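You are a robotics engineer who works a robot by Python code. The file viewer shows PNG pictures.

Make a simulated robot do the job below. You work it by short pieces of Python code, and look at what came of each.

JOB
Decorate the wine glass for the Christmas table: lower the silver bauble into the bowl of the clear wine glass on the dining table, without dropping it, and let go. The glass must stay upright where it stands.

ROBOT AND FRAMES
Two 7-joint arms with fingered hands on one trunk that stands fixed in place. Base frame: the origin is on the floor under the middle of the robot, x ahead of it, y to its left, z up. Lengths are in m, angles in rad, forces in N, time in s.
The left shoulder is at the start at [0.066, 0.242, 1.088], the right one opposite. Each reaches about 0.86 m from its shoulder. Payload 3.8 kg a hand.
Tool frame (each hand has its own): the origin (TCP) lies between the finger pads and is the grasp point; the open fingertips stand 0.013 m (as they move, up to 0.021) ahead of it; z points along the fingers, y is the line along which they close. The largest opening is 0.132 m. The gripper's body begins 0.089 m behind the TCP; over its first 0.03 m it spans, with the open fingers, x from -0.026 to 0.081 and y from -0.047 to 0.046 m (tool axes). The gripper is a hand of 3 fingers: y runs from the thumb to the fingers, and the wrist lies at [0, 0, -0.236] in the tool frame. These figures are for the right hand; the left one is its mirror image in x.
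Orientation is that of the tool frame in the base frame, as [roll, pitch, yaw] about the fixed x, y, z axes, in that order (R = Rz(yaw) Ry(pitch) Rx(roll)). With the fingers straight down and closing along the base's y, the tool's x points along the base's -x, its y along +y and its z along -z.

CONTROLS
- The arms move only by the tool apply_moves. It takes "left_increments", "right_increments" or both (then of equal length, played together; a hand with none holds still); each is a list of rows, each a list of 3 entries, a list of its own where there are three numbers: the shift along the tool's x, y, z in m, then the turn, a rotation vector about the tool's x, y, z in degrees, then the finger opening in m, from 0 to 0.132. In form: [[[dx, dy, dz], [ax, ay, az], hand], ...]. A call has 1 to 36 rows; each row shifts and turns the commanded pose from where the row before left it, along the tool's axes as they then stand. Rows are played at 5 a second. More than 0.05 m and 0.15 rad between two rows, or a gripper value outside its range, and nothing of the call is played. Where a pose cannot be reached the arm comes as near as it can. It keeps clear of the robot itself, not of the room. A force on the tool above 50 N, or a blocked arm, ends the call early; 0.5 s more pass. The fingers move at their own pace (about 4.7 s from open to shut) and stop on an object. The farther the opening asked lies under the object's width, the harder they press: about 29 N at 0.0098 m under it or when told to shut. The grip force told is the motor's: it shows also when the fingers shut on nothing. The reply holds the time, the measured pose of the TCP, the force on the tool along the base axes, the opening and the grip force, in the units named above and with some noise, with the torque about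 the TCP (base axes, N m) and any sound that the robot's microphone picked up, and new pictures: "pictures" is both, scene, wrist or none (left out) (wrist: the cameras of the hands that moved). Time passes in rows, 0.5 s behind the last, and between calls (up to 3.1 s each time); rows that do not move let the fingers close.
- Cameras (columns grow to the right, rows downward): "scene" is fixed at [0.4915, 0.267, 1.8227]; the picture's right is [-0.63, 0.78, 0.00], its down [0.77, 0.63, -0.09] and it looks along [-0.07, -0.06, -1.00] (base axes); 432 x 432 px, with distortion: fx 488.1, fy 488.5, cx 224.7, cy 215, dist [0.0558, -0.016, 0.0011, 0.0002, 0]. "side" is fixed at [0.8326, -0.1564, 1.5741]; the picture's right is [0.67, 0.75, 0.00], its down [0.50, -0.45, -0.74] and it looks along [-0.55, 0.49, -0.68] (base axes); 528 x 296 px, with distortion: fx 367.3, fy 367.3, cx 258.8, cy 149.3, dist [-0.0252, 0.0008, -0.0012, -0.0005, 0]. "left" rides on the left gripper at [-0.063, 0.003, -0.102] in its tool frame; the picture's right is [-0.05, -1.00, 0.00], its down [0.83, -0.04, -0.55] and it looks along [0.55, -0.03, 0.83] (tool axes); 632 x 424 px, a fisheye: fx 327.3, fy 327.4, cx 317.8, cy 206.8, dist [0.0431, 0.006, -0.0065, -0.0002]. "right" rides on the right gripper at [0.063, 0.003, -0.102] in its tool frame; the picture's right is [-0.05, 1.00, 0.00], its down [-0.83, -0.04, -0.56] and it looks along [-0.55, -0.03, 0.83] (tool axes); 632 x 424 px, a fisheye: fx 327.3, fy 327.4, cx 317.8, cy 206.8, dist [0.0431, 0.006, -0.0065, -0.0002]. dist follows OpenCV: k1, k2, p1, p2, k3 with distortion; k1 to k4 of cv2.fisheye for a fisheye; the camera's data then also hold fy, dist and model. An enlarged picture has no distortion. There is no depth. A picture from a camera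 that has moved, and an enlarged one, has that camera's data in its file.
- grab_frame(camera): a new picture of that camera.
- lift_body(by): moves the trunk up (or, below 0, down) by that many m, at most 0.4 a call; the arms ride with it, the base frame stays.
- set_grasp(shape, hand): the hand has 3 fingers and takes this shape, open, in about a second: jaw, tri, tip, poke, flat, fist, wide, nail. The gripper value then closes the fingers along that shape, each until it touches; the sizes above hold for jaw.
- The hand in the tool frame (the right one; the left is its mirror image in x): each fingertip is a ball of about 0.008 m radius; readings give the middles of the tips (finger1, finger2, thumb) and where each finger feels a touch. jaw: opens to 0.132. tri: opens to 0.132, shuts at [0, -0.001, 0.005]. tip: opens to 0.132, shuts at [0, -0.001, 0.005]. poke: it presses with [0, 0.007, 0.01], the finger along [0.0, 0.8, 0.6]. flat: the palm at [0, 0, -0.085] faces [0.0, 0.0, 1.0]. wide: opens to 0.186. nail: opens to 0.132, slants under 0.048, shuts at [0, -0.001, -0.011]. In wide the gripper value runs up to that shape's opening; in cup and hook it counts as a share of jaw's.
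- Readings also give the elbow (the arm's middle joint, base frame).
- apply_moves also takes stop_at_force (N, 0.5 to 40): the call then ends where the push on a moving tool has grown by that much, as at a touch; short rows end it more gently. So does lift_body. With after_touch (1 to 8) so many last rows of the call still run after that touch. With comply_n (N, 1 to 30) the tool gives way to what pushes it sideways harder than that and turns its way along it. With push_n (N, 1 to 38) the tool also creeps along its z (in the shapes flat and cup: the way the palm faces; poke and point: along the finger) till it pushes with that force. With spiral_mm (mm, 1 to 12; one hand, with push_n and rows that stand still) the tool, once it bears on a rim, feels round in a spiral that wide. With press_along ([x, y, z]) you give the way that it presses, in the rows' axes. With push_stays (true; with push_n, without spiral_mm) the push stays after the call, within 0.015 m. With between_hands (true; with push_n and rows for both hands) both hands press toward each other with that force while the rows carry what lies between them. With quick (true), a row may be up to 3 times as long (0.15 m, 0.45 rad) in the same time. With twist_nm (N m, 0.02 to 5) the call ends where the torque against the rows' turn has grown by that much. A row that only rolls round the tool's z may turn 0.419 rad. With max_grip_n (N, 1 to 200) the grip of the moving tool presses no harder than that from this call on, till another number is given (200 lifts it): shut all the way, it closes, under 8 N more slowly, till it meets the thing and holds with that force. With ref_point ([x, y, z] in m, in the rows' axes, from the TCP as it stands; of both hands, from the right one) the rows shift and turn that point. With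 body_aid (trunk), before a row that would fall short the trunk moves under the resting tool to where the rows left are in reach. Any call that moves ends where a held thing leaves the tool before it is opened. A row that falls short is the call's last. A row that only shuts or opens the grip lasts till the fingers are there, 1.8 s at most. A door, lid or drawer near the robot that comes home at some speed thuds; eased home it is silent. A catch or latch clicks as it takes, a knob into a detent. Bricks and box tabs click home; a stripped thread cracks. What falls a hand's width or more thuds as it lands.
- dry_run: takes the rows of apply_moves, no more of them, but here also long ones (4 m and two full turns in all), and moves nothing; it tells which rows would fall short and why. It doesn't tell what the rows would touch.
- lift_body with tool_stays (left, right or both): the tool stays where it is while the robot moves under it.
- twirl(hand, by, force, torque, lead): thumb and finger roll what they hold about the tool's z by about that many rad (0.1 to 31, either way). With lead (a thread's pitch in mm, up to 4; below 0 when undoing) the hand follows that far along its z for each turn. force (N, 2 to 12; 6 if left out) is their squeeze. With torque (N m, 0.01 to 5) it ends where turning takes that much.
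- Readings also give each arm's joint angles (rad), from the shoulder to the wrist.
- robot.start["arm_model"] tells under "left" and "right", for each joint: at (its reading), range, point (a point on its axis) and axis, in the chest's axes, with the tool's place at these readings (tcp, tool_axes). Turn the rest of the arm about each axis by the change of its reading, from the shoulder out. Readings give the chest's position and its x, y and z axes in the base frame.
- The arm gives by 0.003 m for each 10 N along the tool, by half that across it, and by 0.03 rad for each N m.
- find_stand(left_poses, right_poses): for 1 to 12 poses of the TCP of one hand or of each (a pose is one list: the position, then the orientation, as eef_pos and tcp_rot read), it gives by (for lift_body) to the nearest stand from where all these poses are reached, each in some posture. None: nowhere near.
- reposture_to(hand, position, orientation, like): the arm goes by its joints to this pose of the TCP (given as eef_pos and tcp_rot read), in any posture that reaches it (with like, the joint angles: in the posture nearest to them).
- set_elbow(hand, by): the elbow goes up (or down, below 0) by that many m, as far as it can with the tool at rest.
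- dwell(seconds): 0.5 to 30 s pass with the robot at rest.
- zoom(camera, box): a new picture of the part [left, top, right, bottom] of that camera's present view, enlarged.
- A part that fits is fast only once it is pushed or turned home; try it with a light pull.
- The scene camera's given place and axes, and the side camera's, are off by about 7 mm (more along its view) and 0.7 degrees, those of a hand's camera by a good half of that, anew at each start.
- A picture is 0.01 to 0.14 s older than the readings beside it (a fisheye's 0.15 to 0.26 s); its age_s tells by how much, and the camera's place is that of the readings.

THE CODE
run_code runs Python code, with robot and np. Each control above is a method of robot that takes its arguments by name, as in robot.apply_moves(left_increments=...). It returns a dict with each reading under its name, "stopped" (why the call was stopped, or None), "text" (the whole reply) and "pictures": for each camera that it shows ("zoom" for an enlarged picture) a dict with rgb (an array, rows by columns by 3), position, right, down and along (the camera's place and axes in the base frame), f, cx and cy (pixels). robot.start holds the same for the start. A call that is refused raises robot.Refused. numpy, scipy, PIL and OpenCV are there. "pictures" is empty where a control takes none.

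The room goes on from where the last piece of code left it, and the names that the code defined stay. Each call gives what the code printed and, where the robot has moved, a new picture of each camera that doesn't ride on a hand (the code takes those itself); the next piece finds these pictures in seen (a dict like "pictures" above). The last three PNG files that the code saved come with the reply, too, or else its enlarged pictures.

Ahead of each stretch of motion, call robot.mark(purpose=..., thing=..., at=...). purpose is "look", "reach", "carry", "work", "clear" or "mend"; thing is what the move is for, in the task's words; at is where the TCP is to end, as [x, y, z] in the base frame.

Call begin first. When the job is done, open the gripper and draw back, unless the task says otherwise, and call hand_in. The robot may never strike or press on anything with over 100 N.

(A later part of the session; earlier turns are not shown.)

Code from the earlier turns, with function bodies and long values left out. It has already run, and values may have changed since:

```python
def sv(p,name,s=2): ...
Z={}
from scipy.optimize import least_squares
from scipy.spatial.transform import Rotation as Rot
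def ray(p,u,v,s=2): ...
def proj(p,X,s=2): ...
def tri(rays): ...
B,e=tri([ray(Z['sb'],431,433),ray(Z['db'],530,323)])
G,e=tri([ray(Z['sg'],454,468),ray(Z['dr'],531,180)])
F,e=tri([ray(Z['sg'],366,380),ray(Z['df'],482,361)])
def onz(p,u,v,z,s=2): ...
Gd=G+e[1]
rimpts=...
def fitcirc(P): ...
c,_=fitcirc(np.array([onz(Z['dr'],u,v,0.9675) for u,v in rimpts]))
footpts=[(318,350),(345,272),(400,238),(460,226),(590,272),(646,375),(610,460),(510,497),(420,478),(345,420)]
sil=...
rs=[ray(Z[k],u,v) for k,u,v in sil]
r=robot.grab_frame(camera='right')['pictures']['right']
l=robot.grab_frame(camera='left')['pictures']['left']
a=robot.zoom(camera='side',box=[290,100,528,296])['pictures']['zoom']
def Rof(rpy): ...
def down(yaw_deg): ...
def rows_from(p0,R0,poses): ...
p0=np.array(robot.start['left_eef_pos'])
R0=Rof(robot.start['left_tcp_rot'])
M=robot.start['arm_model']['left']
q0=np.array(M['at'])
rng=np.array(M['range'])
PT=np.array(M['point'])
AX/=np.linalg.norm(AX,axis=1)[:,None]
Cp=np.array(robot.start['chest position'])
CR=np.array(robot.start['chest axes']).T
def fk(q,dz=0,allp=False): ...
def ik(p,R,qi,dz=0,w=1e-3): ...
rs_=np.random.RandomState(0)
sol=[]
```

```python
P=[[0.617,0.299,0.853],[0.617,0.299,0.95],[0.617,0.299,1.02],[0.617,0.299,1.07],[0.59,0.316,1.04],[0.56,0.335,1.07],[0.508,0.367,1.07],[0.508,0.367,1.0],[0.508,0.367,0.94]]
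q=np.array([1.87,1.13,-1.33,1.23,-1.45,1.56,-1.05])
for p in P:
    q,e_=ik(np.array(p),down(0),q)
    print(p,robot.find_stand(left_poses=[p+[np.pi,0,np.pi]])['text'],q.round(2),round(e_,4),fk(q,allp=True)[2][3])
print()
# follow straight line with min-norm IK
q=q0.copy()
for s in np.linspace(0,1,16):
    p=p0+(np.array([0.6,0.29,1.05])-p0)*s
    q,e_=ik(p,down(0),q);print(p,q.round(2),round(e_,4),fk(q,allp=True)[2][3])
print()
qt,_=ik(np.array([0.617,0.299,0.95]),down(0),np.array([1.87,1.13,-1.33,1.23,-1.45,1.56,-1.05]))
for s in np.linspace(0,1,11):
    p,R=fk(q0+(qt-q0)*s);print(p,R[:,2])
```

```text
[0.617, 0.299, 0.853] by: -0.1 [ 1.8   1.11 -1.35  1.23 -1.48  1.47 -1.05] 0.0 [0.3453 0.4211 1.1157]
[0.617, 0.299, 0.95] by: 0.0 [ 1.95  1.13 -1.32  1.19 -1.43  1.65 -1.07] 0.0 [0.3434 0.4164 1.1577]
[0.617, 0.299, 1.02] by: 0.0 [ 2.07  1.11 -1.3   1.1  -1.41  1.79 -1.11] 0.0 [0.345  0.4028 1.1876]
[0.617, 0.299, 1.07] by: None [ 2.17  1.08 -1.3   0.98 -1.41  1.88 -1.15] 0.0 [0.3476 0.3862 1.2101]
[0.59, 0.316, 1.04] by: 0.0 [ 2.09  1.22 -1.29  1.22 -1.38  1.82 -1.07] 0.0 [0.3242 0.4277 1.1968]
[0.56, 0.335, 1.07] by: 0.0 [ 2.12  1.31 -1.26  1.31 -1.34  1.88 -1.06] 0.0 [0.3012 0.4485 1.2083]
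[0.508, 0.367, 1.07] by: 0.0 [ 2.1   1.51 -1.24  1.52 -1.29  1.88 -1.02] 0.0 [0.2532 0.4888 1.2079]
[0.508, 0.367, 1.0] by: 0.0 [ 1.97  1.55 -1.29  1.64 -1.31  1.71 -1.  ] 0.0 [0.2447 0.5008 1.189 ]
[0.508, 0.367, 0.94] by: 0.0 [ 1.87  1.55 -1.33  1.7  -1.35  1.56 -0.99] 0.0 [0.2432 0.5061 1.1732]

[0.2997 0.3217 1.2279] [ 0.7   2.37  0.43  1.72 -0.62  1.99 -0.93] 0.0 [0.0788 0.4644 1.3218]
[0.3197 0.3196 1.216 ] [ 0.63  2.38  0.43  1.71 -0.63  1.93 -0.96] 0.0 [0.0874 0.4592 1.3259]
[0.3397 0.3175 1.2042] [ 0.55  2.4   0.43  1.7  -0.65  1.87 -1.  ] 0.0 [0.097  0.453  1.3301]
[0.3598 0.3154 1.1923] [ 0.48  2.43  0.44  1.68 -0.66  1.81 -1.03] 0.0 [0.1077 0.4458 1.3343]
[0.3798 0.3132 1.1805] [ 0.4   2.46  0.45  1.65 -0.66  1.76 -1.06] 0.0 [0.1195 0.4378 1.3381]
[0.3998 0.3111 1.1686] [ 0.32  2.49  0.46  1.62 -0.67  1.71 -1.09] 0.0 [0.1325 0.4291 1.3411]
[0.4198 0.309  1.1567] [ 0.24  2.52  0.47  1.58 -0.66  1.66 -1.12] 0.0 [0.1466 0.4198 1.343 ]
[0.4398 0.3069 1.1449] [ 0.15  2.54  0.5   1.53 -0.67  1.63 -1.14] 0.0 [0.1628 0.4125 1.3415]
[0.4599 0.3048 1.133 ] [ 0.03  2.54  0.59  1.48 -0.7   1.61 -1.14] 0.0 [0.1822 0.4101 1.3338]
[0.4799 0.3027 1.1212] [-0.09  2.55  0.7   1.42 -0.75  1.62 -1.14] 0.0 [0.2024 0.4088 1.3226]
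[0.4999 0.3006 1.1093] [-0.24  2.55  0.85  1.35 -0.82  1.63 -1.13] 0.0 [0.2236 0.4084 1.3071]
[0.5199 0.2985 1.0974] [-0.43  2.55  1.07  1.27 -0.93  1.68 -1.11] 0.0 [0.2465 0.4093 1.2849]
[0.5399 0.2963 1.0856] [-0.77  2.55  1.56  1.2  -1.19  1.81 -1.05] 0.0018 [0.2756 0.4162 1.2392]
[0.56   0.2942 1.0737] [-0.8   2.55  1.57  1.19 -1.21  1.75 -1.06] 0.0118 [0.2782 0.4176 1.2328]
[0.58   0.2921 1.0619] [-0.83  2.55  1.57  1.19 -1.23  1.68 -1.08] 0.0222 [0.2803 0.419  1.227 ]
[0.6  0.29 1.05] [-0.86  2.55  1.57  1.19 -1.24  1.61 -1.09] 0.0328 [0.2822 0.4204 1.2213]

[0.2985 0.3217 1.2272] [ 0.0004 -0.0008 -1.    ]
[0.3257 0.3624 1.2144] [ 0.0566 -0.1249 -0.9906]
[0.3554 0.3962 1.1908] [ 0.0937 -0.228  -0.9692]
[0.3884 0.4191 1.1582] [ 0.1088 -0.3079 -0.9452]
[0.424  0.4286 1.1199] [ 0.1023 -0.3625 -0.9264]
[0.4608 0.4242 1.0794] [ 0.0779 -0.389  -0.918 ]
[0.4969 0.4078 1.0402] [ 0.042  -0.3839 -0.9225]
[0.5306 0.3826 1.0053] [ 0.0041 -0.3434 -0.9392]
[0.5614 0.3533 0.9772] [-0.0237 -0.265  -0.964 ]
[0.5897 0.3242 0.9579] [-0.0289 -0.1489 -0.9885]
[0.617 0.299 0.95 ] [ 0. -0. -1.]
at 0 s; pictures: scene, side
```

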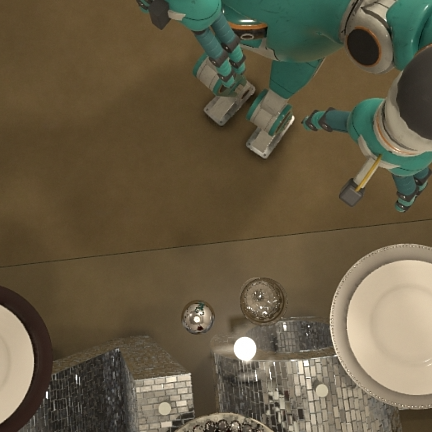

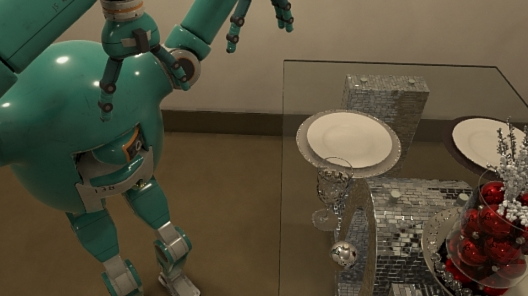

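```python
for yaw in (-90,-60,-30,0,30,60,90):
    e=list(map(float,down(yaw).as_euler('xyz')))
    print(yaw,[robot.find_stand(left_poses=[[0.617,0.299,z]+e])['text'] for z in (0.84,0.853,0.87,0.9,1.05)])
qt,_=ik(np.array([0.59,0.3,1.06]),down(0),np.array([2.1,1.2,-1.3,1.2,-1.4,1.8,-1.05]))
poses=[]
for s in np.linspace(0,1,13)[1:]:
    p,R=fk(q0+(qt-q0)*s);poses.append((p,Rot.from_matrix(R),0.04));print(p,R[:,2])
poses+= [([0.617,0.299,0.95],down(0),0.04),([0.617,0.299,0.853],down(0),0.04)]
d=robot.dry_run(left_increments=rows_from(p0,R0,poses));print(d['text'],d.keys())
```

```text
-90 ['by: -0.1', 'by: -0.1', 'by: -0.1', 'by: 0.0', 'by: 0.0']
-60 ['by: -0.1', 'by: -0.1', 'by: -0.1', 'by: 0.0', 'by: 0.0']
-30 ['by: -0.1', 'by: -0.1', 'by: -0.1', 'by: 0.0', 'by: 0.0']
0 ['by: -0.1', 'by: -0.1', 'by: -0.1', 'by: 0.0', 'by: 0.0']
30 ['by: -0.1', 'by: -0.1', 'by: -0.1', 'by: 0.0', 'by: 0.0']
60 ['by: -0.1', 'by: -0.1', 'by: -0.1', 'by: 0.0', 'by: 0.0']
90 ['by: -0.1', 'by: -0.1', 'by: -0.1', 'by: 0.0', 'by: 0.0']
[0.3155 0.3559 1.2218] [ 0.0488 -0.0991 -0.9939]
[0.3346 0.3854 1.2092] [ 0.0831 -0.1866 -0.979 ]
[0.3566 0.408  1.1907] [ 0.1017 -0.2612 -0.96  ]
[0.3817 0.4219 1.168 ] [ 0.1044 -0.3208 -0.9414]
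[0.4093 0.4265 1.1434] [ 0.0927 -0.3632 -0.9271]
[0.4384 0.4219 1.1189] [ 0.0694 -0.3857 -0.9201]
[0.4678 0.4093 1.0965] [ 0.0392 -0.3856 -0.9219]
[0.4962 0.3903 1.0776] [ 0.0076 -0.3606 -0.9327]
[0.5229 0.3676 1.0635] [-0.0187 -0.3091 -0.9509]
[0.5473 0.3434 1.0552] [-0.0326 -0.2305 -0.9726]
[0.5696 0.3203 1.0536] [-0.0279 -0.1264 -0.9916]
[0.59 0.3  1.06] [ 0. -0. -1.]
every row is in reach
left fingertips at the last pose, as now bent (base frame): [[0.628, 0.373, 0.848], [0.604, 0.373, 0.848], [0.616, 0.224, 0.849]] dict_keys(['stopped', 'text', 'every row is in reach', 'left fingertips at the last pose, as now bent (base frame)', 'pictures'])
at 0 s; pictures: scene, side
```

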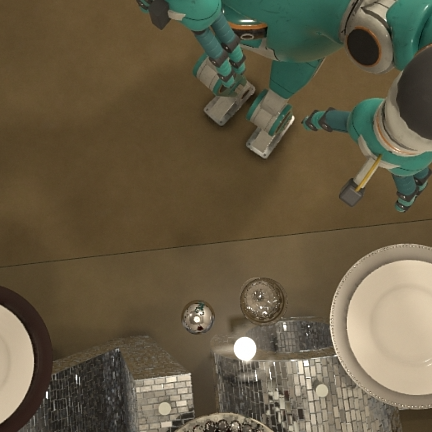

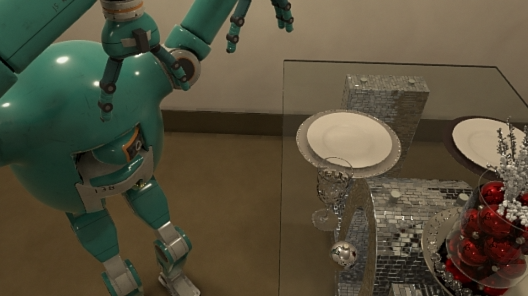

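```python
from math import comb
def bez(C,t):
    C=np.array(C,float);n=len(C)-1
    return sum(comb(n,i)*((1-t)**(n-i)*t**i)[:,None]*C[i] for i in range(n+1))
def ease(n):
    s=np.arange(1,n+1)/n
    return s*s*(3-2*s)
def curve(C,n):
    t=np.linspace(0,1,400);X=bez(C,t)
    L=np.r_[0,np.cumsum(np.linalg.norm(np.diff(X[:,:3],axis=0),axis=1))]
    return bez(C,np.interp(ease(n)*L[-1],L,t))
pre=np.array([0.617,0.297,0.905])
def approach(k,n=28):
    C=[list(p0)+[0],[0.36,0.32+0.2*k,1.2,-0.45*k],[0.48,0.31+0.15*k,1.1,-0.75*k],[0.615,0.297,1.08,0],list(pre)+[0]]
    X=curve(C,n)
    return [(x[:3],Rot.from_rotvec([x[3],0,0])*down(0),max(0.036,0.132-0.0045*(i+1))) for i,x in enumerate(X)]
rest=[([0.617,0.297,0.853],down(0),0.036),([0.612,0.30,1.0],down(0),0.036),([0.58,0.32,1.07],down(0),0.036),([0.508,0.365,1.07],down(0),0.036),([0.508,0.365,0.94],down(0),0.036),([0.508,0.365,1.06],down(0),0.036)]
for k in (0.3,0.5,0.7,0.85,1.0):
    ps=approach(k)
    rows=rows_from(p0,R0,ps+rest)
    print(k,max(np.linalg.norm(r[0]) for r in rows[:28]),max(np.linalg.norm(r[1]) for r in rows[:28]),robot.dry_run(left_increments=rows)['text'].split('\n')[0])
for p,R,w in approach(0.85): print(p,R.as_matrix()[:,2],round(w,3),round(np.hypot(p[0]-0.508,p[1]-0.367),3))
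```

```text
0.3 0.026113667767223837 0.9965290110779804 left hand would fall short: row 18, 19, 20, 21, 22, 23, 24, 25, 26, 27, 28, 29, 30, 31 (row 18: joint 2 at its end (1 is at the shoulder); short by 0.009 m and 0.0 rad; another posture of the arm reaches the last pose; with body_aid the robot looks for a place from which the rows are in reach)
0.5 0.027020696695809903 1.666987327362869 left hand would fall short: row 19, 20, 21, 22, 23, 24, 25, 26, 27, 28, 29, 30, 31 (row 19: joint 2 at its end (1 is at the shoulder); short by 0.021 m and 0.017 rad; another posture of the arm reaches the last pose; with body_aid the robot looks for a place from which the rows are in reach)
0.7 0.02821232853194268 2.348382819724212 left hand would fall short: row 19, 20, 21, 22, 23, 24, 25, 26, 27, 28, 29, 30, 31 (row 19: joint 2 at its end (1 is at the shoulder); short by 0.011 m and 0.017 rad; another posture of the arm reaches the last pose; with body_aid the robot looks for a place from which the rows are in reach)
0.85 0.029248385917064874 2.8547248843317434 left hand would fall short: row 19, 20, 21, 22, 23, 24, 25, 26, 27, 28, 29, 30, 31 (row 19: joint 2 at its end (1 is at the shoulder); short by 0.004 m and 0.0 rad; another posture of the arm reaches the last pose; with body_aid the robot looks for a place from which the rows are in reach)
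1.0 0.03038319765354589 3.335093808166468 left hand would fall short: row 20, 21, 22, 23, 24, 25, 26, 27, 28, 29, 30, 31 (row 20: joint 2 at its end (1 is at the shoulder); short by 0.021 m and 0.035 rad; another posture of the arm reaches the last pose; with body_aid the robot looks for a place from which the rows are in reach)
[0.3004 0.3236 1.2276] [ 0.     -0.0043 -1.    ] 0.128 0.212
[0.3024 0.3291 1.2266] [ 0.     -0.017  -0.9999] 0.123 0.209
[0.306  0.3377 1.2248] [ 0.     -0.0378 -0.9993] 0.119 0.204
[0.3111 0.3491 1.2221] [ 0.     -0.0664 -0.9978] 0.114 0.198
[0.3183 0.3626 1.2181] [ 0.     -0.1025 -0.9947] 0.11 0.19
[0.328  0.3774 1.2125] [ 0.     -0.1452 -0.9894] 0.105 0.18
[0.3406 0.3921 1.2049] [ 0.     -0.1927 -0.9813] 0.101 0.169
[0.3566 0.4052 1.1951] [ 0.     -0.2413 -0.9704] 0.096 0.156
[0.3759 0.4148 1.183 ] [ 0.     -0.2855 -0.9584] 0.092 0.14
[0.3978 0.4195 1.1693] [ 0.     -0.3194 -0.9476] 0.087 0.122
[0.421  0.419  1.1547] [ 0.     -0.3395 -0.9406] 0.083 0.101
[0.4446 0.414  1.1398] [ 0.     -0.3454 -0.9385] 0.078 0.079
[0.4678 0.4056 1.1247] [ 0.     -0.3381 -0.9411] 0.074 0.056
[0.4903 0.3947 1.1095] [ 0.     -0.3195 -0.9476] 0.069 0.033
[0.5116 0.3822 1.094 ] [ 0.     -0.2915 -0.9566] 0.065 0.016
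[0.5317 0.3687 1.078 ] [ 0.     -0.2561 -0.9666] 0.06 0.024
[0.5502 0.3551 1.0614] [ 0.     -0.2157 -0.9765] 0.056 0.044
[0.5667 0.3418 1.0439] [ 0.     -0.1727 -0.985 ] 0.051 0.064
[0.581  0.3297 1.0255] [ 0.     -0.1303 -0.9915] 0.047 0.082
[0.5928 0.3193 1.0064] [ 0.     -0.0914 -0.9958] 0.042 0.097
[0.6019 0.311  0.987 ] [ 0.     -0.0588 -0.9983] 0.038 0.109
[0.6084 0.3049 0.9681] [ 0.     -0.0341 -0.9994] 0.036 0.118
[0.6126 0.301  0.9506] [ 0.     -0.0173 -0.9998] 0.036 0.124
[0.615  0.2987 0.9352] [ 0.     -0.0074 -1.    ] 0.036 0.127
[0.6163 0.2975 0.9225] [ 0.     -0.0024 -1.    ] 0.036 0.129
[0.6168 0.2971 0.913 ] [ 0.     -0.0005 -1.    ] 0.036 0.129
[0.617 0.297 0.907] [ 0. -0. -1.] 0.036 0.13
[0.617 0.297 0.905] [ 0.  0. -1.] 0.036 0.13
at 0 s; pictures: scene, side
```

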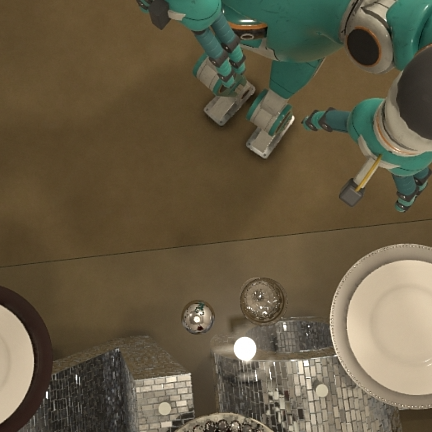

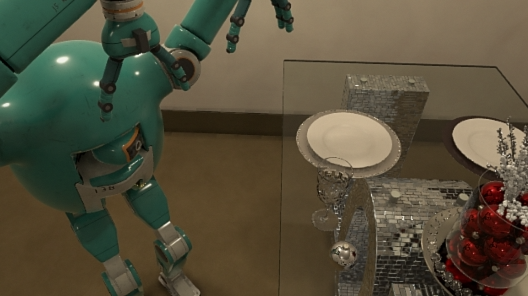

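```python
tgt=np.array([0.59,0.292,1.06])
qt,e_=ik(tgt,down(0),np.array([2.1,1.2,-1.3,1.2,-1.4,1.8,-1.05]));print(qt,e_)
low=[]
for s in np.linspace(0,1,41):
    p,R=fk(q0+(qt-q0)*s);low.append(min((p+R@np.array([0,y,0.005]))[2]-0.009 for y in(-0.075,0.075)))
print(min(low))
assert min(low)>1.015
robot.mark(purpose='reach',thing='silver bauble',at=[0.617,0.298,0.855])
r=robot.set_grasp(shape='tri',hand='left');print(r['left_fingertips'])
r=robot.reposture_to(hand='left',position=list(map(float,tgt)),orientation=[float(np.pi),0.0,float(np.pi)],like=list(map(float,qt)))
print(r['text'])
r1=r
L1=robot.grab_frame(camera='left')['pictures']['left'];sv(L1,'l1.png')
```

```text
[ 2.1394  1.1704 -1.2886  1.1956 -1.3649  1.856  -1.0312] 4.71440439562434e-07
1.023968295474064
[[-0.0116, 0.0733, 0.0053], [0.0118, 0.0739, 0.0057], [0.0003, -0.0748, 0.0045]]
clock: 4.6
left_eef_pos: [0.5903, 0.2913, 1.0602]
left_tcp_rot: [-3.141, -0.001, 3.141]
left_force: [-0.1, 0.0, -1.2]
left_torque: [0.02, -0.02, 0.03]
left_width: 0.1319
left_gripper_force: 0.1
left_shape: tri
left_fingertips: [[-0.0116, 0.0733, 0.0053], [0.0118, 0.0739, 0.0057], [0.0003, -0.0748, 0.0045]]
left_joint angles: [2.18, 1.178, -1.365, 1.194, -1.323, 1.826, -1.04]
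left_elbow: [0.3262, 0.4135, 1.2125]
right_eef_pos: [0.3007, 0.0531, 1.1977]
right_tcp_rot: [-3.141, -0.001, -3.141]
right_force: [0.2, -0.1, 0.4]
right_torque: [-0.03, 0.02, -0.03]
right_width: 0.1319
right_gripper_force: 0.1
right_shape: jaw
right_fingertips: [[0.012, 0.0746, 0.0046], [-0.0117, 0.0739, 0.0047], [-0.0001, -0.0747, 0.0041]]
right_joint angles: [2.588, 0.602, -1.012, 1.571, 2.238, -1.92, 0.208]
right_elbow: [0.3323, -0.2194, 1.3123]
trunk travel left (down, up): [-0.397, 0.084]
chest position: [0.0346, -0.0002, 1.0968]
chest axes: [[0.9118, -0.0001, -0.4106], [0.0, 1.0, -0.0001], [0.4106, 0.0001, 0.9118]]
at 5 s; pictures: scene, side, l1.png
```

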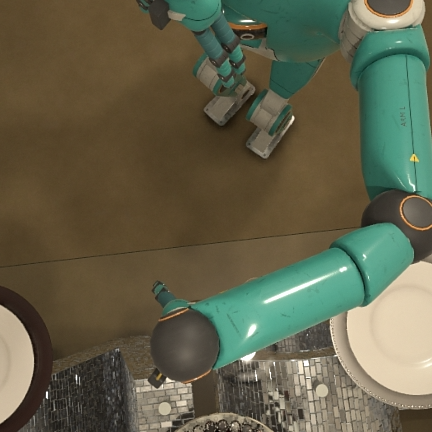

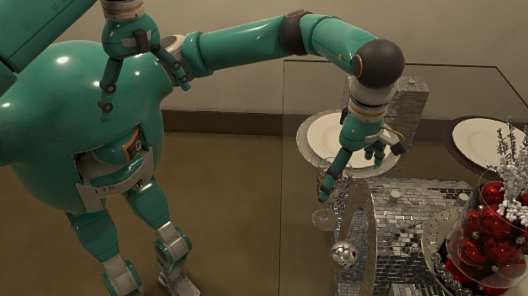

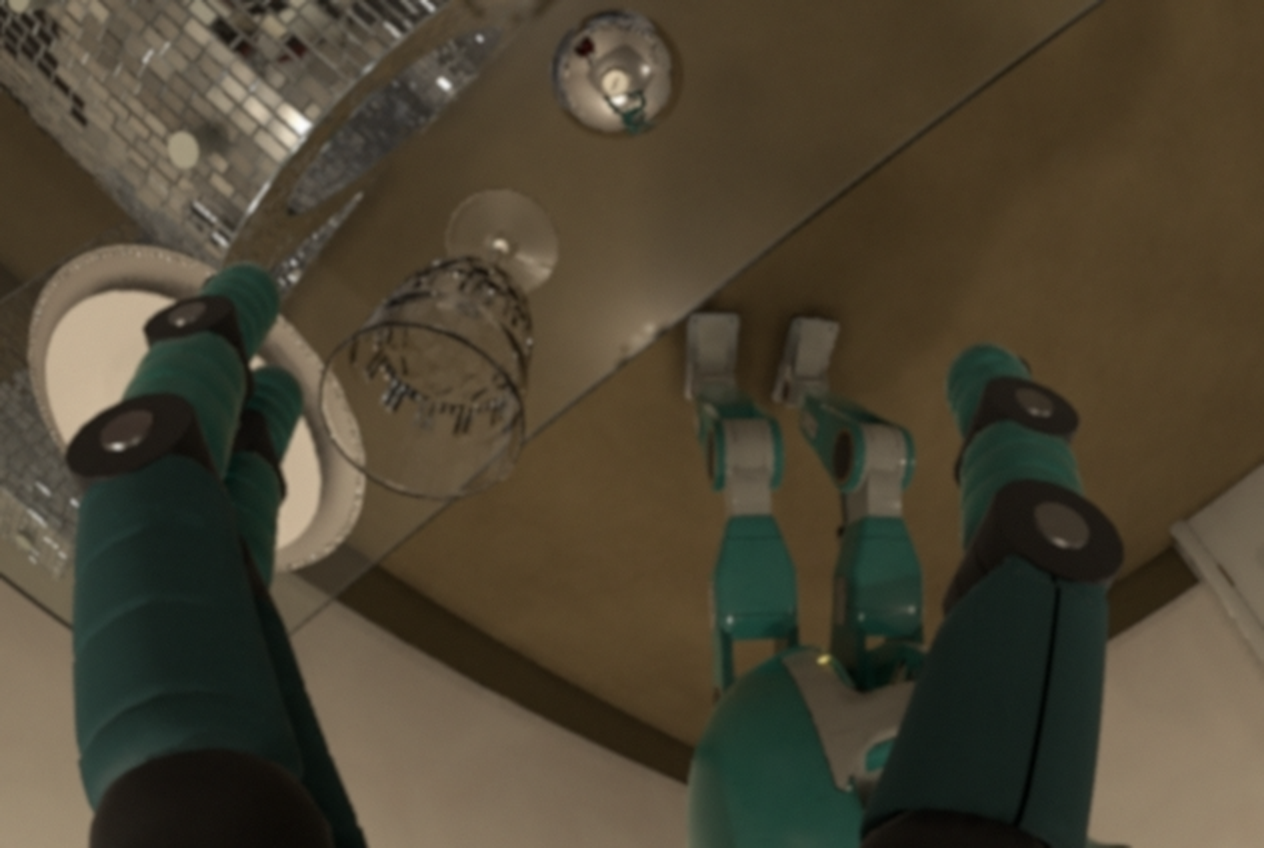

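```python
def zm(k,cam,box,s=2):
    Z[k]=robot.zoom(camera=cam,box=box)['pictures']['zoom'];sv(Z[k],k+'.png',s);return Z[k]
zm('l1b','left',[270,0,345,75]);zm('l1g','left',[135,88,300,253]);zm('d1h','side',[290,135,420,208])
for k in ('l1b','l1g'): print({a:(b if a!='rgb' else b.shape) for a,b in Z[k].items()})
print({a:(b if a!='rgb' else b.shape) for a,b in L1.items()})
```

```text
{'position': array([0.6538, 0.296 , 1.162 ]), 'right': array([ 0.0513, -0.9987,  0.0019]), 'down': array([-0.8289, -0.0415,  0.5579]), 'along': array([-0.5571, -0.0302, -0.8299]), 'f': 2120.8, 'cx': 392.6, 'cy': 1528.2, 'age_s': 0.172, 'rgb': (632, 632, 3)}
{'position': array([0.6538, 0.296 , 1.162 ]), 'right': array([ 0.0513, -0.9987,  0.0019]), 'down': array([-0.8289, -0.0415,  0.5579]), 'along': array([-0.5571, -0.0302, -0.8299]), 'f': 1075.7, 'cx': 690.5, 'cy': 456.2, 'age_s': 0.172, 'rgb': (632, 632, 3)}
{'position': array([0.6538, 0.296 , 1.162 ]), 'right': array([ 0.0513, -0.9987,  0.0019]), 'down': array([-0.8289, -0.0415,  0.5579]), 'along': array([-0.5571, -0.0302, -0.8299]), 'f': 327.3, 'cx': 317.8, 'cy': 206.8, 'fy': 327.4, 'dist': array([ 0.0431,  0.006 , -0.0065, -0.0002]), 'model': 'fisheye', 'age_s': 0.172, 'rgb': (424, 632, 3)}
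at 5 s; pictures: l1b.png, l1g.png, d1h.png
```

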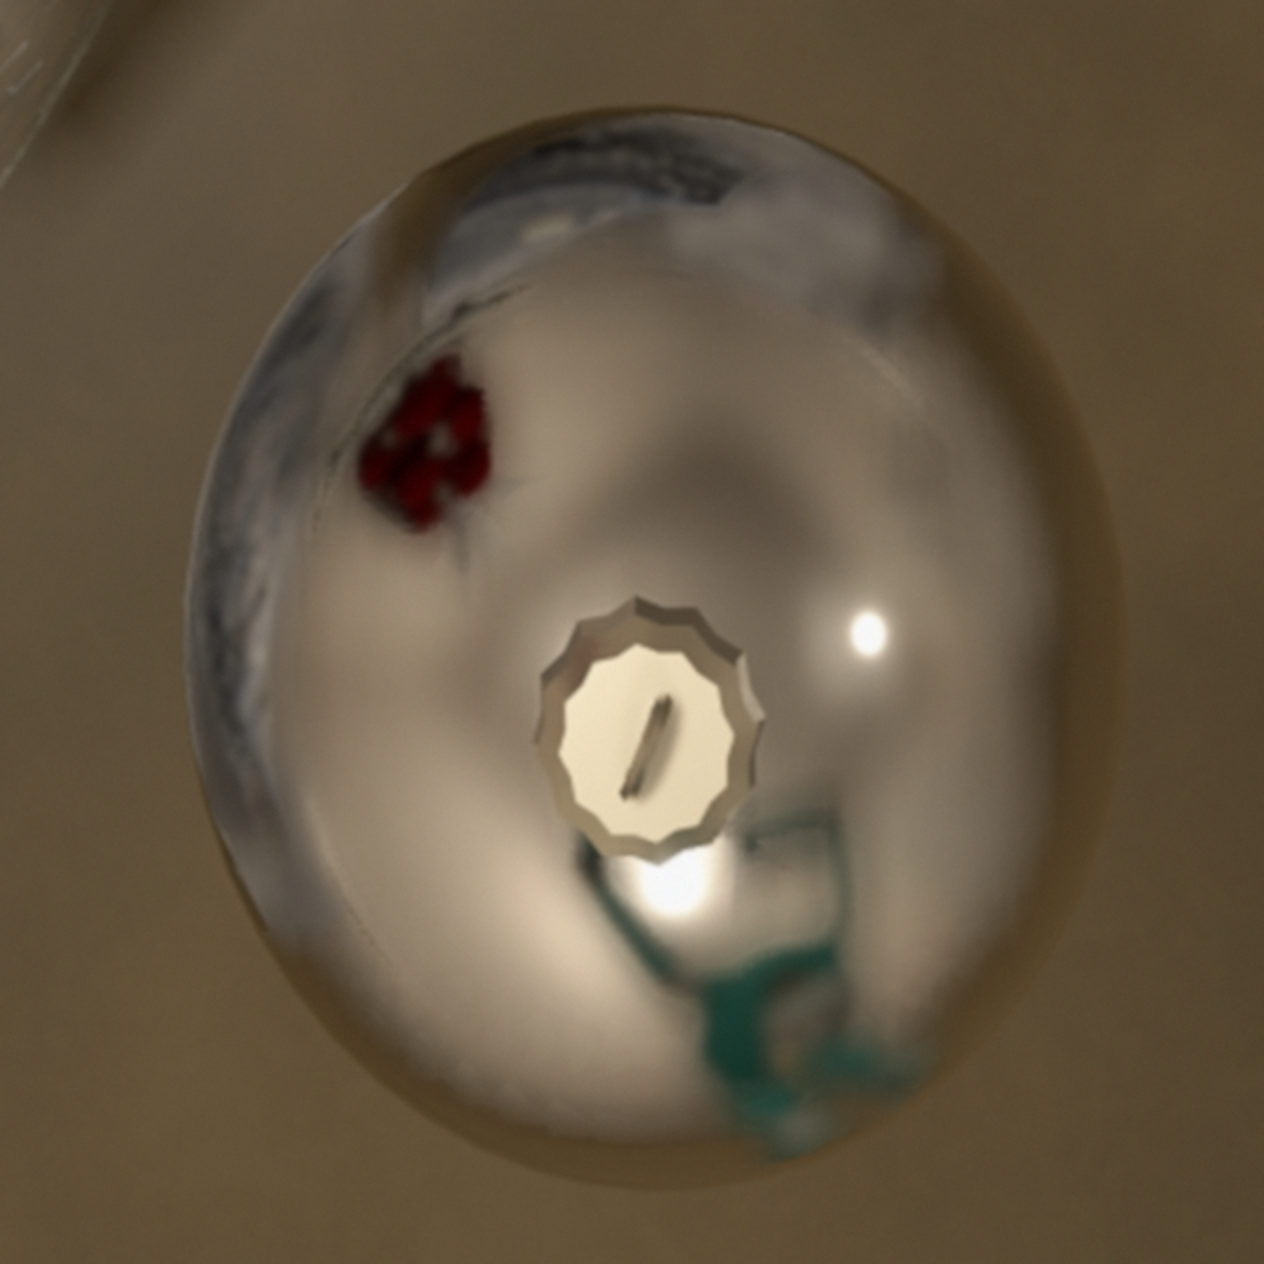

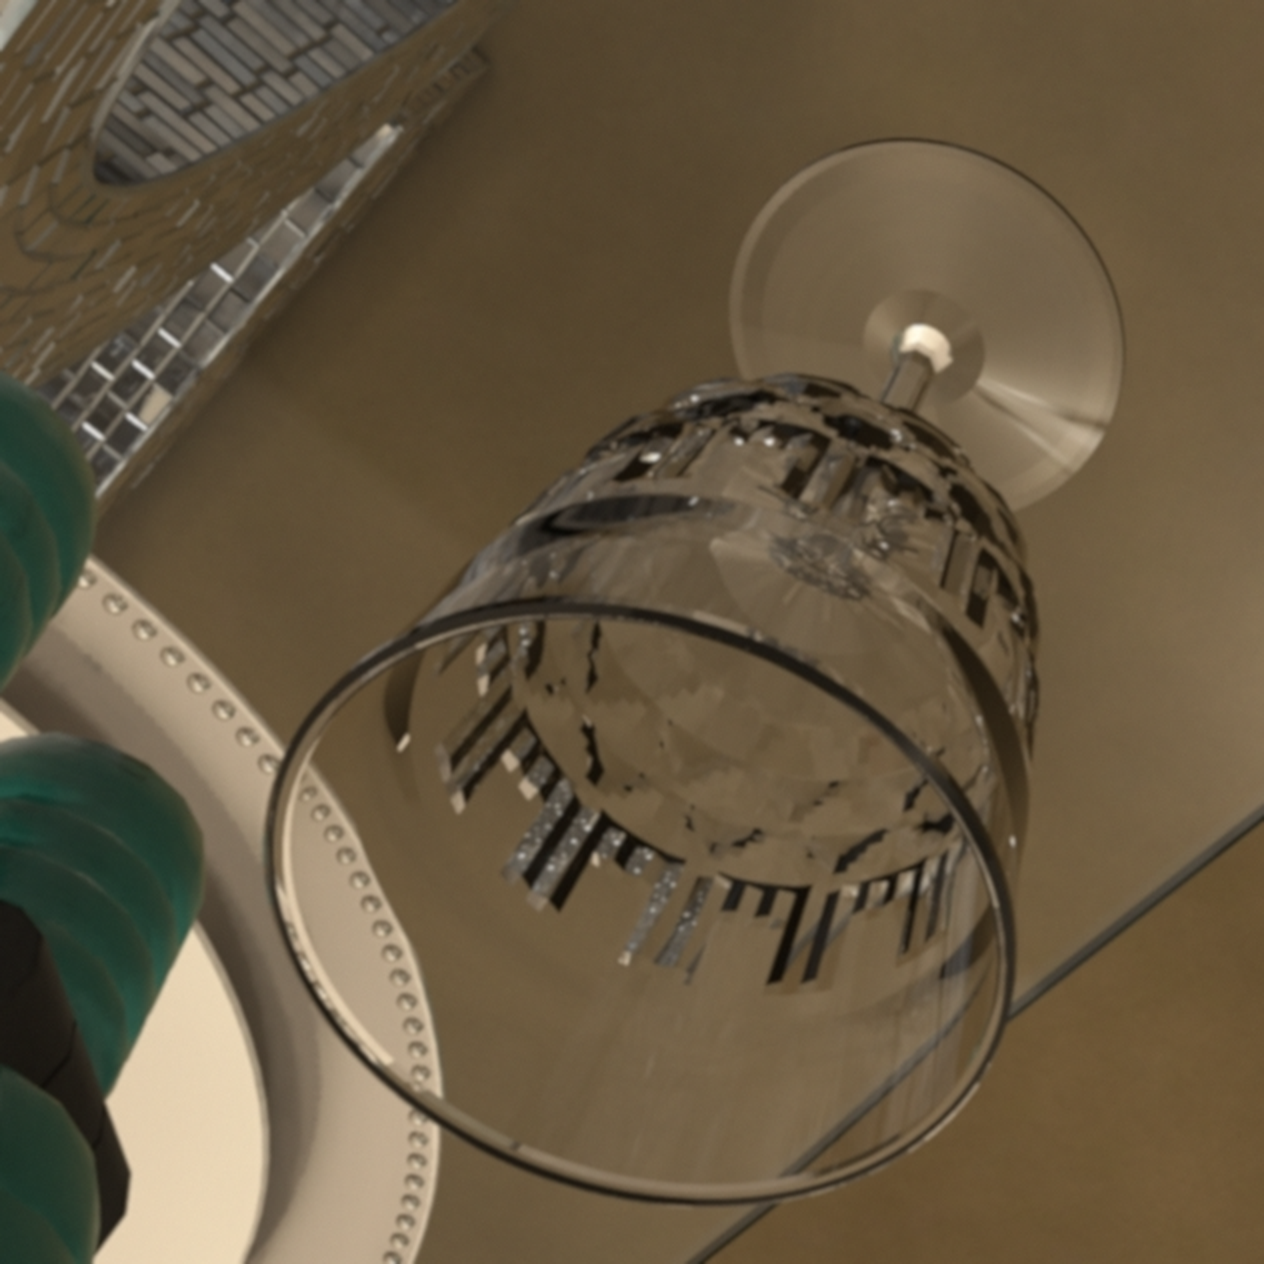

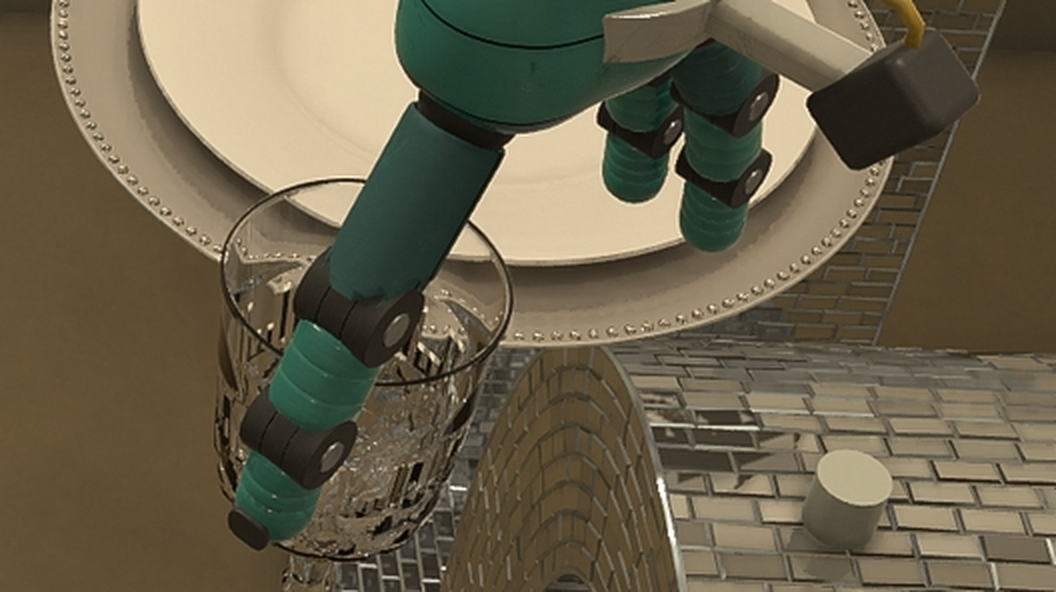

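```python
zm('l1f','left',[70,120,180,230],1);zm('l1t','left',[455,155,545,245],1);zm('s1t','scene',[130,262,202,334],1)
def pose(r): return np.array(r['left_eef_pos']),Rof(r['left_tcp_rot'])
def tips(r):
    p,R=pose(r);return p+R.apply(np.array(r['left_fingertips']))
print(proj(Z['l1f'],tips(r1),1),proj(Z['l1t'],tips(r1),1),proj(Z['s1t'],tips(r1),1),proj(Z['d1h'],tips(r1),2))
```

```text
[[ 410.4772  253.2915]
 [ 474.3481  466.9191]
 [1978.7699  440.5154]] [[-1788.9307    70.6285]
 [-1705.0679   351.1226]
 [  270.2454   316.4545]] [[590.8549 568.2926]
 [650.2382 497.3029]
 [176.5019 162.8673]] [[694.0599 242.5724]
 [617.1127 193.6186]
 [263.7139 521.831 ]]
at 5 s; pictures: l1f.png, l1t.png, s1t.png
```

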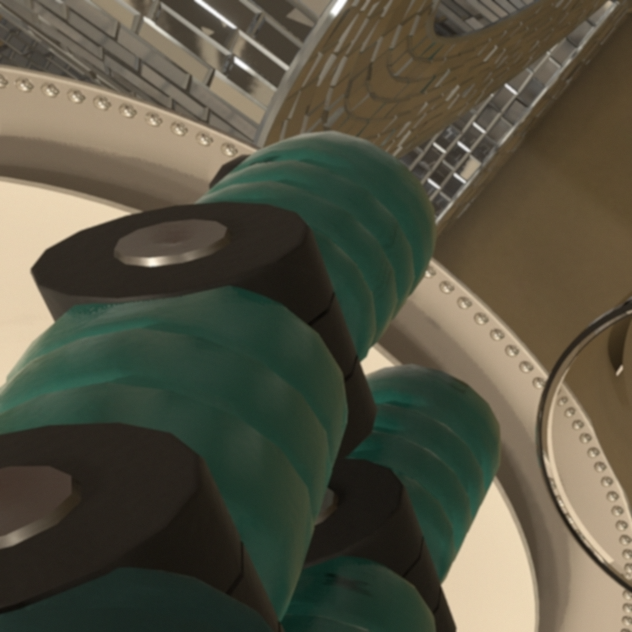

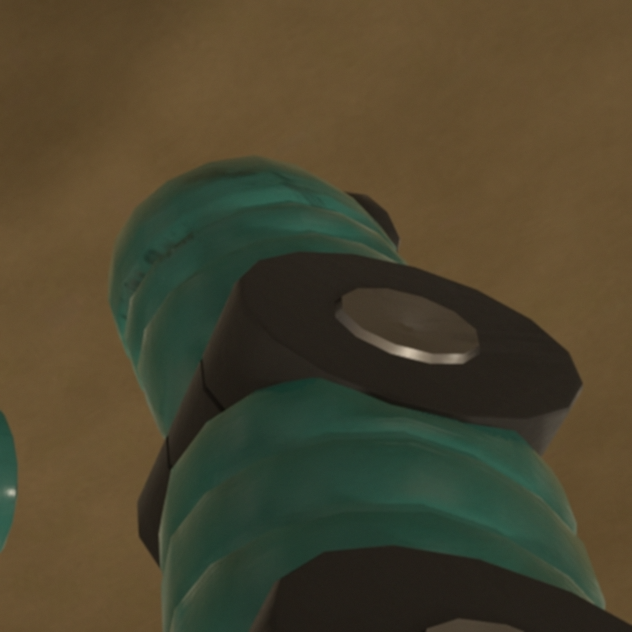

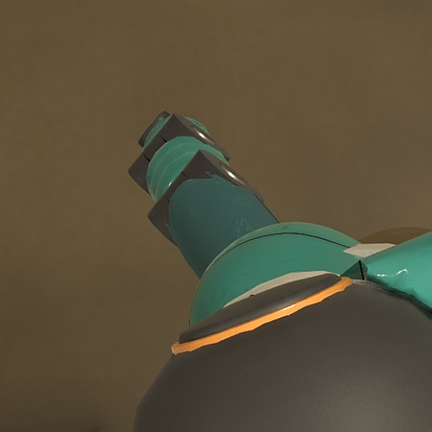

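```python
OBS=[]  # (cam, key, scale, reading, kind, target, pts, sigma_m)
def add(cam,key,s,rd,kind,tg,pts,sig): OBS.append((cam,key,s,rd,kind,tg,pts,sig))
add('left','l1f',1,r1,'tip',0,[(290,139),(330,131),(370,142),(405,167),(428,200),(437,235),(432,262)],.0008)
add('left','l1f',1,r1,'tip',1,[(385,369),(415,365),(450,375),(480,397),(498,425),(501,450),(496,475)],.0008)
add('left','l1t',1,r1,'tip',2,[(108,290),(113,250),(135,208),(170,180),(210,162),(250,156),(285,163)],.0008)
add('side','d1h',2,r1,'tip',0,[(680,222),(688,242),(710,252),(732,244),(744,226)],.0008)
add('side','d1h',2,r1,'tip',1,[(604,172),(612,194),(635,203),(656,195),(667,177)],.0008)
add('side','d1h',2,r1,'tip',2,[(236,495),(280,542),(300,531),(312,513)],.0008)
add('scene','s1t',1,r1,'tipc',2,[(174,141)],.0015)
add('left','l1b',2,r1,'ball',0,[(650,105),(185,630),(1128,640),(665,1191),(400,188),(260,350),(225,850),(330,1020),(480,1145),(900,1108),(1050,920),(1060,370),(900,190),(780,127)],.0005)
add('scene','sb',2,None,'ball',0,[(431,226),(227,430),(635,430),(435,641),(285,578),(578,578),(288,285),(575,288)],.0005)
add('side','db',2,None,'ball',0,[(520,139),(348,315),(709,330),(540,507),(400,190),(650,195),(660,450),(400,445)],.0005)
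add('left','l1g',2,r1,'rim',0,[(560,597),(400,635),(300,730),(265,850),(300,980),(400,1095),(550,1175),(730,1206),(880,1170),(980,1085),(1016,960),(985,825),(880,705),(720,620)],.0005)
add('scene','sg',2,None,'rim',0,[(454,179),(167,465),(741,470),(455,757),(250,265),(657,265),(657,671),(252,672)],.0005)
add('side','dr',2,None,'rim',0,rimpts,.0005)
add('left','l1g',2,r1,'foot',0,[(905,137),(800,165),(745,235),(729,310),(1000,160),(1085,235),(1126,350),(1100,448),(1030,505)],.0005)
add('side','df',2,None,'foot',0,footpts,.0005)
add('scene','sg',2,None,'foot',0,[(360,173),(290,187),(220,235),(175,310),(162,380)],.0005)
add('left','l1b',2,r1,'cap',0,[(646,743)],.0003);add('scene','sb',2,None,'cap',0,[(417,461)],.0003);add('side','dc',2,None,'cap',0,[(526,328)],.0003)
CI={'scene':0,'side':6,'left':12}
def cray(x,cam,key,s,rd,pts):
    c=x[CI[cam]:CI[cam]+6];dt,dr=c[:3],c[3:]
    if cam=='left':
        _,R=pose(rd);dt=R.apply(dt);dr=R.apply(dr)
    D=np.array([ray(Z[key],u,v,s)[1] for u,v in pts])
    return Z[key]['position']+dt,Rot.from_rotvec(dr).apply(D)
def resid(x,ob):
    cam,key,s,rd,kind,tg,pts,sig=ob
    o,D=cray(x,cam,key,s,rd,pts)
    Bc=x[18:21];rb=x[21];hc=x[22];g=x[23:25]
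    if kind=='tip': return np.linalg.norm(np.cross(D,tips(rd)[tg]-o),axis=1)-x[30 if tg==2 else 29]
    if kind=='tipc': return np.cross(D[0],tips(rd)[tg]-o)
    if kind=='ball': return np.linalg.norm(np.cross(D,Bc-o),axis=1)-rb
    if kind=='cap': return np.cross(D[0],Bc+[0,0,hc]-o)
    if kind=='held':
        p,R=pose(rd);return np.linalg.norm(np.cross(D,p+R.apply(x[31:34])-o),axis=1)-rb
    z,rr=(x[25],x[26]) if kind=='rim' else (x[27],x[28])
    X=o+D*((z-o[2])/D[:,2])[:,None];return np.linalg.norm(X[:,:2]-g,axis=1)-rr
x0=np.r_[np.zeros(18),B,0.035,0.042,0.508,0.367,0.9675,0.0413,0.777,0.0365,0.008,0.0085,0,0,0.046]
def BA(show=True):
    sg=np.r_[[.005,.005,.008],[.008]*3,[.006]*3,[.008]*3,[.003]*3,[.005]*3]
    f=lambda x:np.concatenate([resid(x,ob)/ob[-1] for ob in OBS]+[x[:18]/sg,(x[29:31]-x0[29:31])/.0005,(x[31:]-x0[31:])/.02])
    r=least_squares(f,x0,x_scale=0.001,loss='soft_l1',f_scale=2);x=r.x
    sd=np.sqrt(np.diag(np.linalg.inv(r.jac.T@r.jac)))
    print('cams',x[:18].reshape(3,6));print('ball',x[18:23],sd[18:23]);print('glass',x[23:29],sd[23:29]);print('tipr',x[29:31],'held',x[31:],sd[31:])
    if show:
        for ob in OBS: print(ob[1],ob[4],ob[5],(resid(x,ob)*1000).round(1))
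    return x
X=BA()
```

```text
cams [[ 0.0061  0.0053 -0.006  -0.0044  0.0029 -0.0062]
 [ 0.001   0.0022 -0.004  -0.0053 -0.002   0.007 ]
 [ 0.0029 -0.0031  0.0022  0.0081  0.0093 -0.0009]]
ball [0.6184 0.2973 0.8018 0.0345 0.042 ] [0.0005 0.0006 0.0024 0.0002 0.0008]
glass [0.5083 0.366  0.9608 0.0412 0.7685 0.0365] [0.0009 0.0007 0.0014 0.0002 0.0028 0.0002]
tipr [0.0076 0.0087] held [0.    0.    0.046] [0.02 0.02 0.02]
l1f tip 0 [-0.4 -0.1 -0.2 -0.4 -0.4 -0.1  0.1]
l1f tip 1 [-0.1  0.  -0.1 -0.1  0.   0.1  0.2]
l1t tip 2 [ 0.1 -0.   0.1 -0.   0.   0.1 -0.1]
d1h tip 0 [-0.3 -0.1  0.  -0.2  0.2]
d1h tip 1 [-0.4  0.1  0.2  0.3  0.5]
d1h tip 2 [ 0.1  0.7 -0.  -0.2]
s1t tipc 2 [ 2.3 -1.1  0.4]
l1b ball 0 [ 0.  -0.   0.2  0.4 -0.  -0.1 -0.2 -0.5  0.1 -0.2 -0.9  0.2 -0.1  0. ]
sb ball 0 [ 0.   0.1  0.1  0.  -0.2  0.3  0.3 -0.3]
db ball 0 [ 0.3  0.2  0.1  0.2 -0.3  0.2 -0.8  0.3]
l1g rim 0 [ 0.2  0.2 -0.2  0.   0.2  0.  -0.4  0.2  0.2  0.2 -0.2  0.3  0.1  0.2]
sg rim 0 [-0.1  0.1  0.1 -0.2 -0.2  0.1 -0.3 -0. ]
dr rim 0 [-0.1 -0.1 -0.   0.3  0.2 -0.9  0.1  0.1 -0.4 -0.3 -0.1  0.2  0.3]
l1g foot 0 [ 0.1  0.6  0.   0.1 -0.  -0.5 -0.   0.5  0.1]
df foot 0 [-0.3 -0.  -0.4  0.2 -0.1 -0.2  0.2  0.3 -0.1 -0.3]
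sg foot 0 [-0.1  0.1  0.  -0.2  0. ]
l1b cap 0 [-0.1 -0.1  0. ]
sb cap 0 [-0.1  0.1 -0. ]
dc cap 0 [ 0.  0. -0.]
at 5 s; pictures: none, as the robot has not moved
```

```python
cmd=tgt.copy();D0=down(0)
pre=np.array([0.6184,0.295,0.872])
n=20
ps=[(x,D0,max(0.026,0.132-0.0056*(i+1))) for i,x in enumerate(curve([cmd,[0.6184,0.295,1.01],[0.6184,0.295,0.95],pre],n))]
rest=[([0.6184,0.295,0.845],D0,0.03),([0.612,0.30,1.0],D0,0.03),([0.58,0.32,1.06],D0,0.03),([0.508,0.364,1.06],D0,0.03),([0.508,0.364,0.93],D0,0.03),([0.508,0.364,1.06],D0,0.03)]
d=robot.dry_run(left_increments=rows_from(cmd,D0,ps+rest));print(d['text'])
if d['text'].startswith('every row'):
    robot.mark(purpose='reach',thing='silver bauble',at=[0.6184,0.295,0.848])
    r2=robot.apply_moves(left_increments=rows_from(cmd,D0,ps));cmd=pre.copy()
    print(r2['text'])
    L2=robot.grab_frame(camera='left')['pictures']['left'];sv(L2,'l2.png')
    zm('d2','side',[299,222,387,271])
```

```text
every row is in reach
left fingertips at the last pose, as now bent (base frame): [[0.52, 0.438, 1.055], [0.496, 0.438, 1.055], [0.508, 0.289, 1.056]]
clock: 9.0
left_eef_pos: [0.6184, 0.2949, 0.8714]
left_tcp_rot: [-3.138, -0.001, -3.141]
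left_force: [0.0, 0.5, 0.0]
left_torque: [0.01, -0.02, 0.0]
left_width: 0.0269
left_gripper_force: 0.0
left_shape: tri
left_fingertips: [[-0.0115, 0.0218, 0.0046], [0.0121, 0.0208, 0.0046], [-0.0005, -0.0218, 0.0042]]
left_joint angles: [1.874, 1.115, -1.435, 1.227, -1.415, 1.468, -1.052]
left_elbow: [0.3487, 0.4171, 1.1341]
right_eef_pos: [0.3005, 0.0531, 1.1978]
right_tcp_rot: [-3.141, -0.001, -3.141]
right_force: [-0.5, -0.1, -0.4]
right_torque: [-0.01, 0.02, 0.0]
right_width: 0.1319
right_gripper_force: 0.1
right_shape: jaw
right_fingertips: [[0.012, 0.0746, 0.0046], [-0.0117, 0.0739, 0.0047], [-0.0001, -0.0747, 0.0041]]
right_joint angles: [2.588, 0.602, -1.012, 1.571, 2.239, -1.92, 0.209]
right_elbow: [0.3335, -0.2177, 1.3132]
left joints allow a turn about the tool's z of: [1.92, -4.014]
trunk travel left (down, up): [-0.397, 0.084]
chest position: [0.0345, -0.0003, 1.0967]
chest axes: [[0.9118, 0.0, -0.4107], [0.0, 1.0, 0.0], [0.4107, 0.0, 0.9118]]
at 9 s; pictures: scene, side, l2.png, d2.png
```

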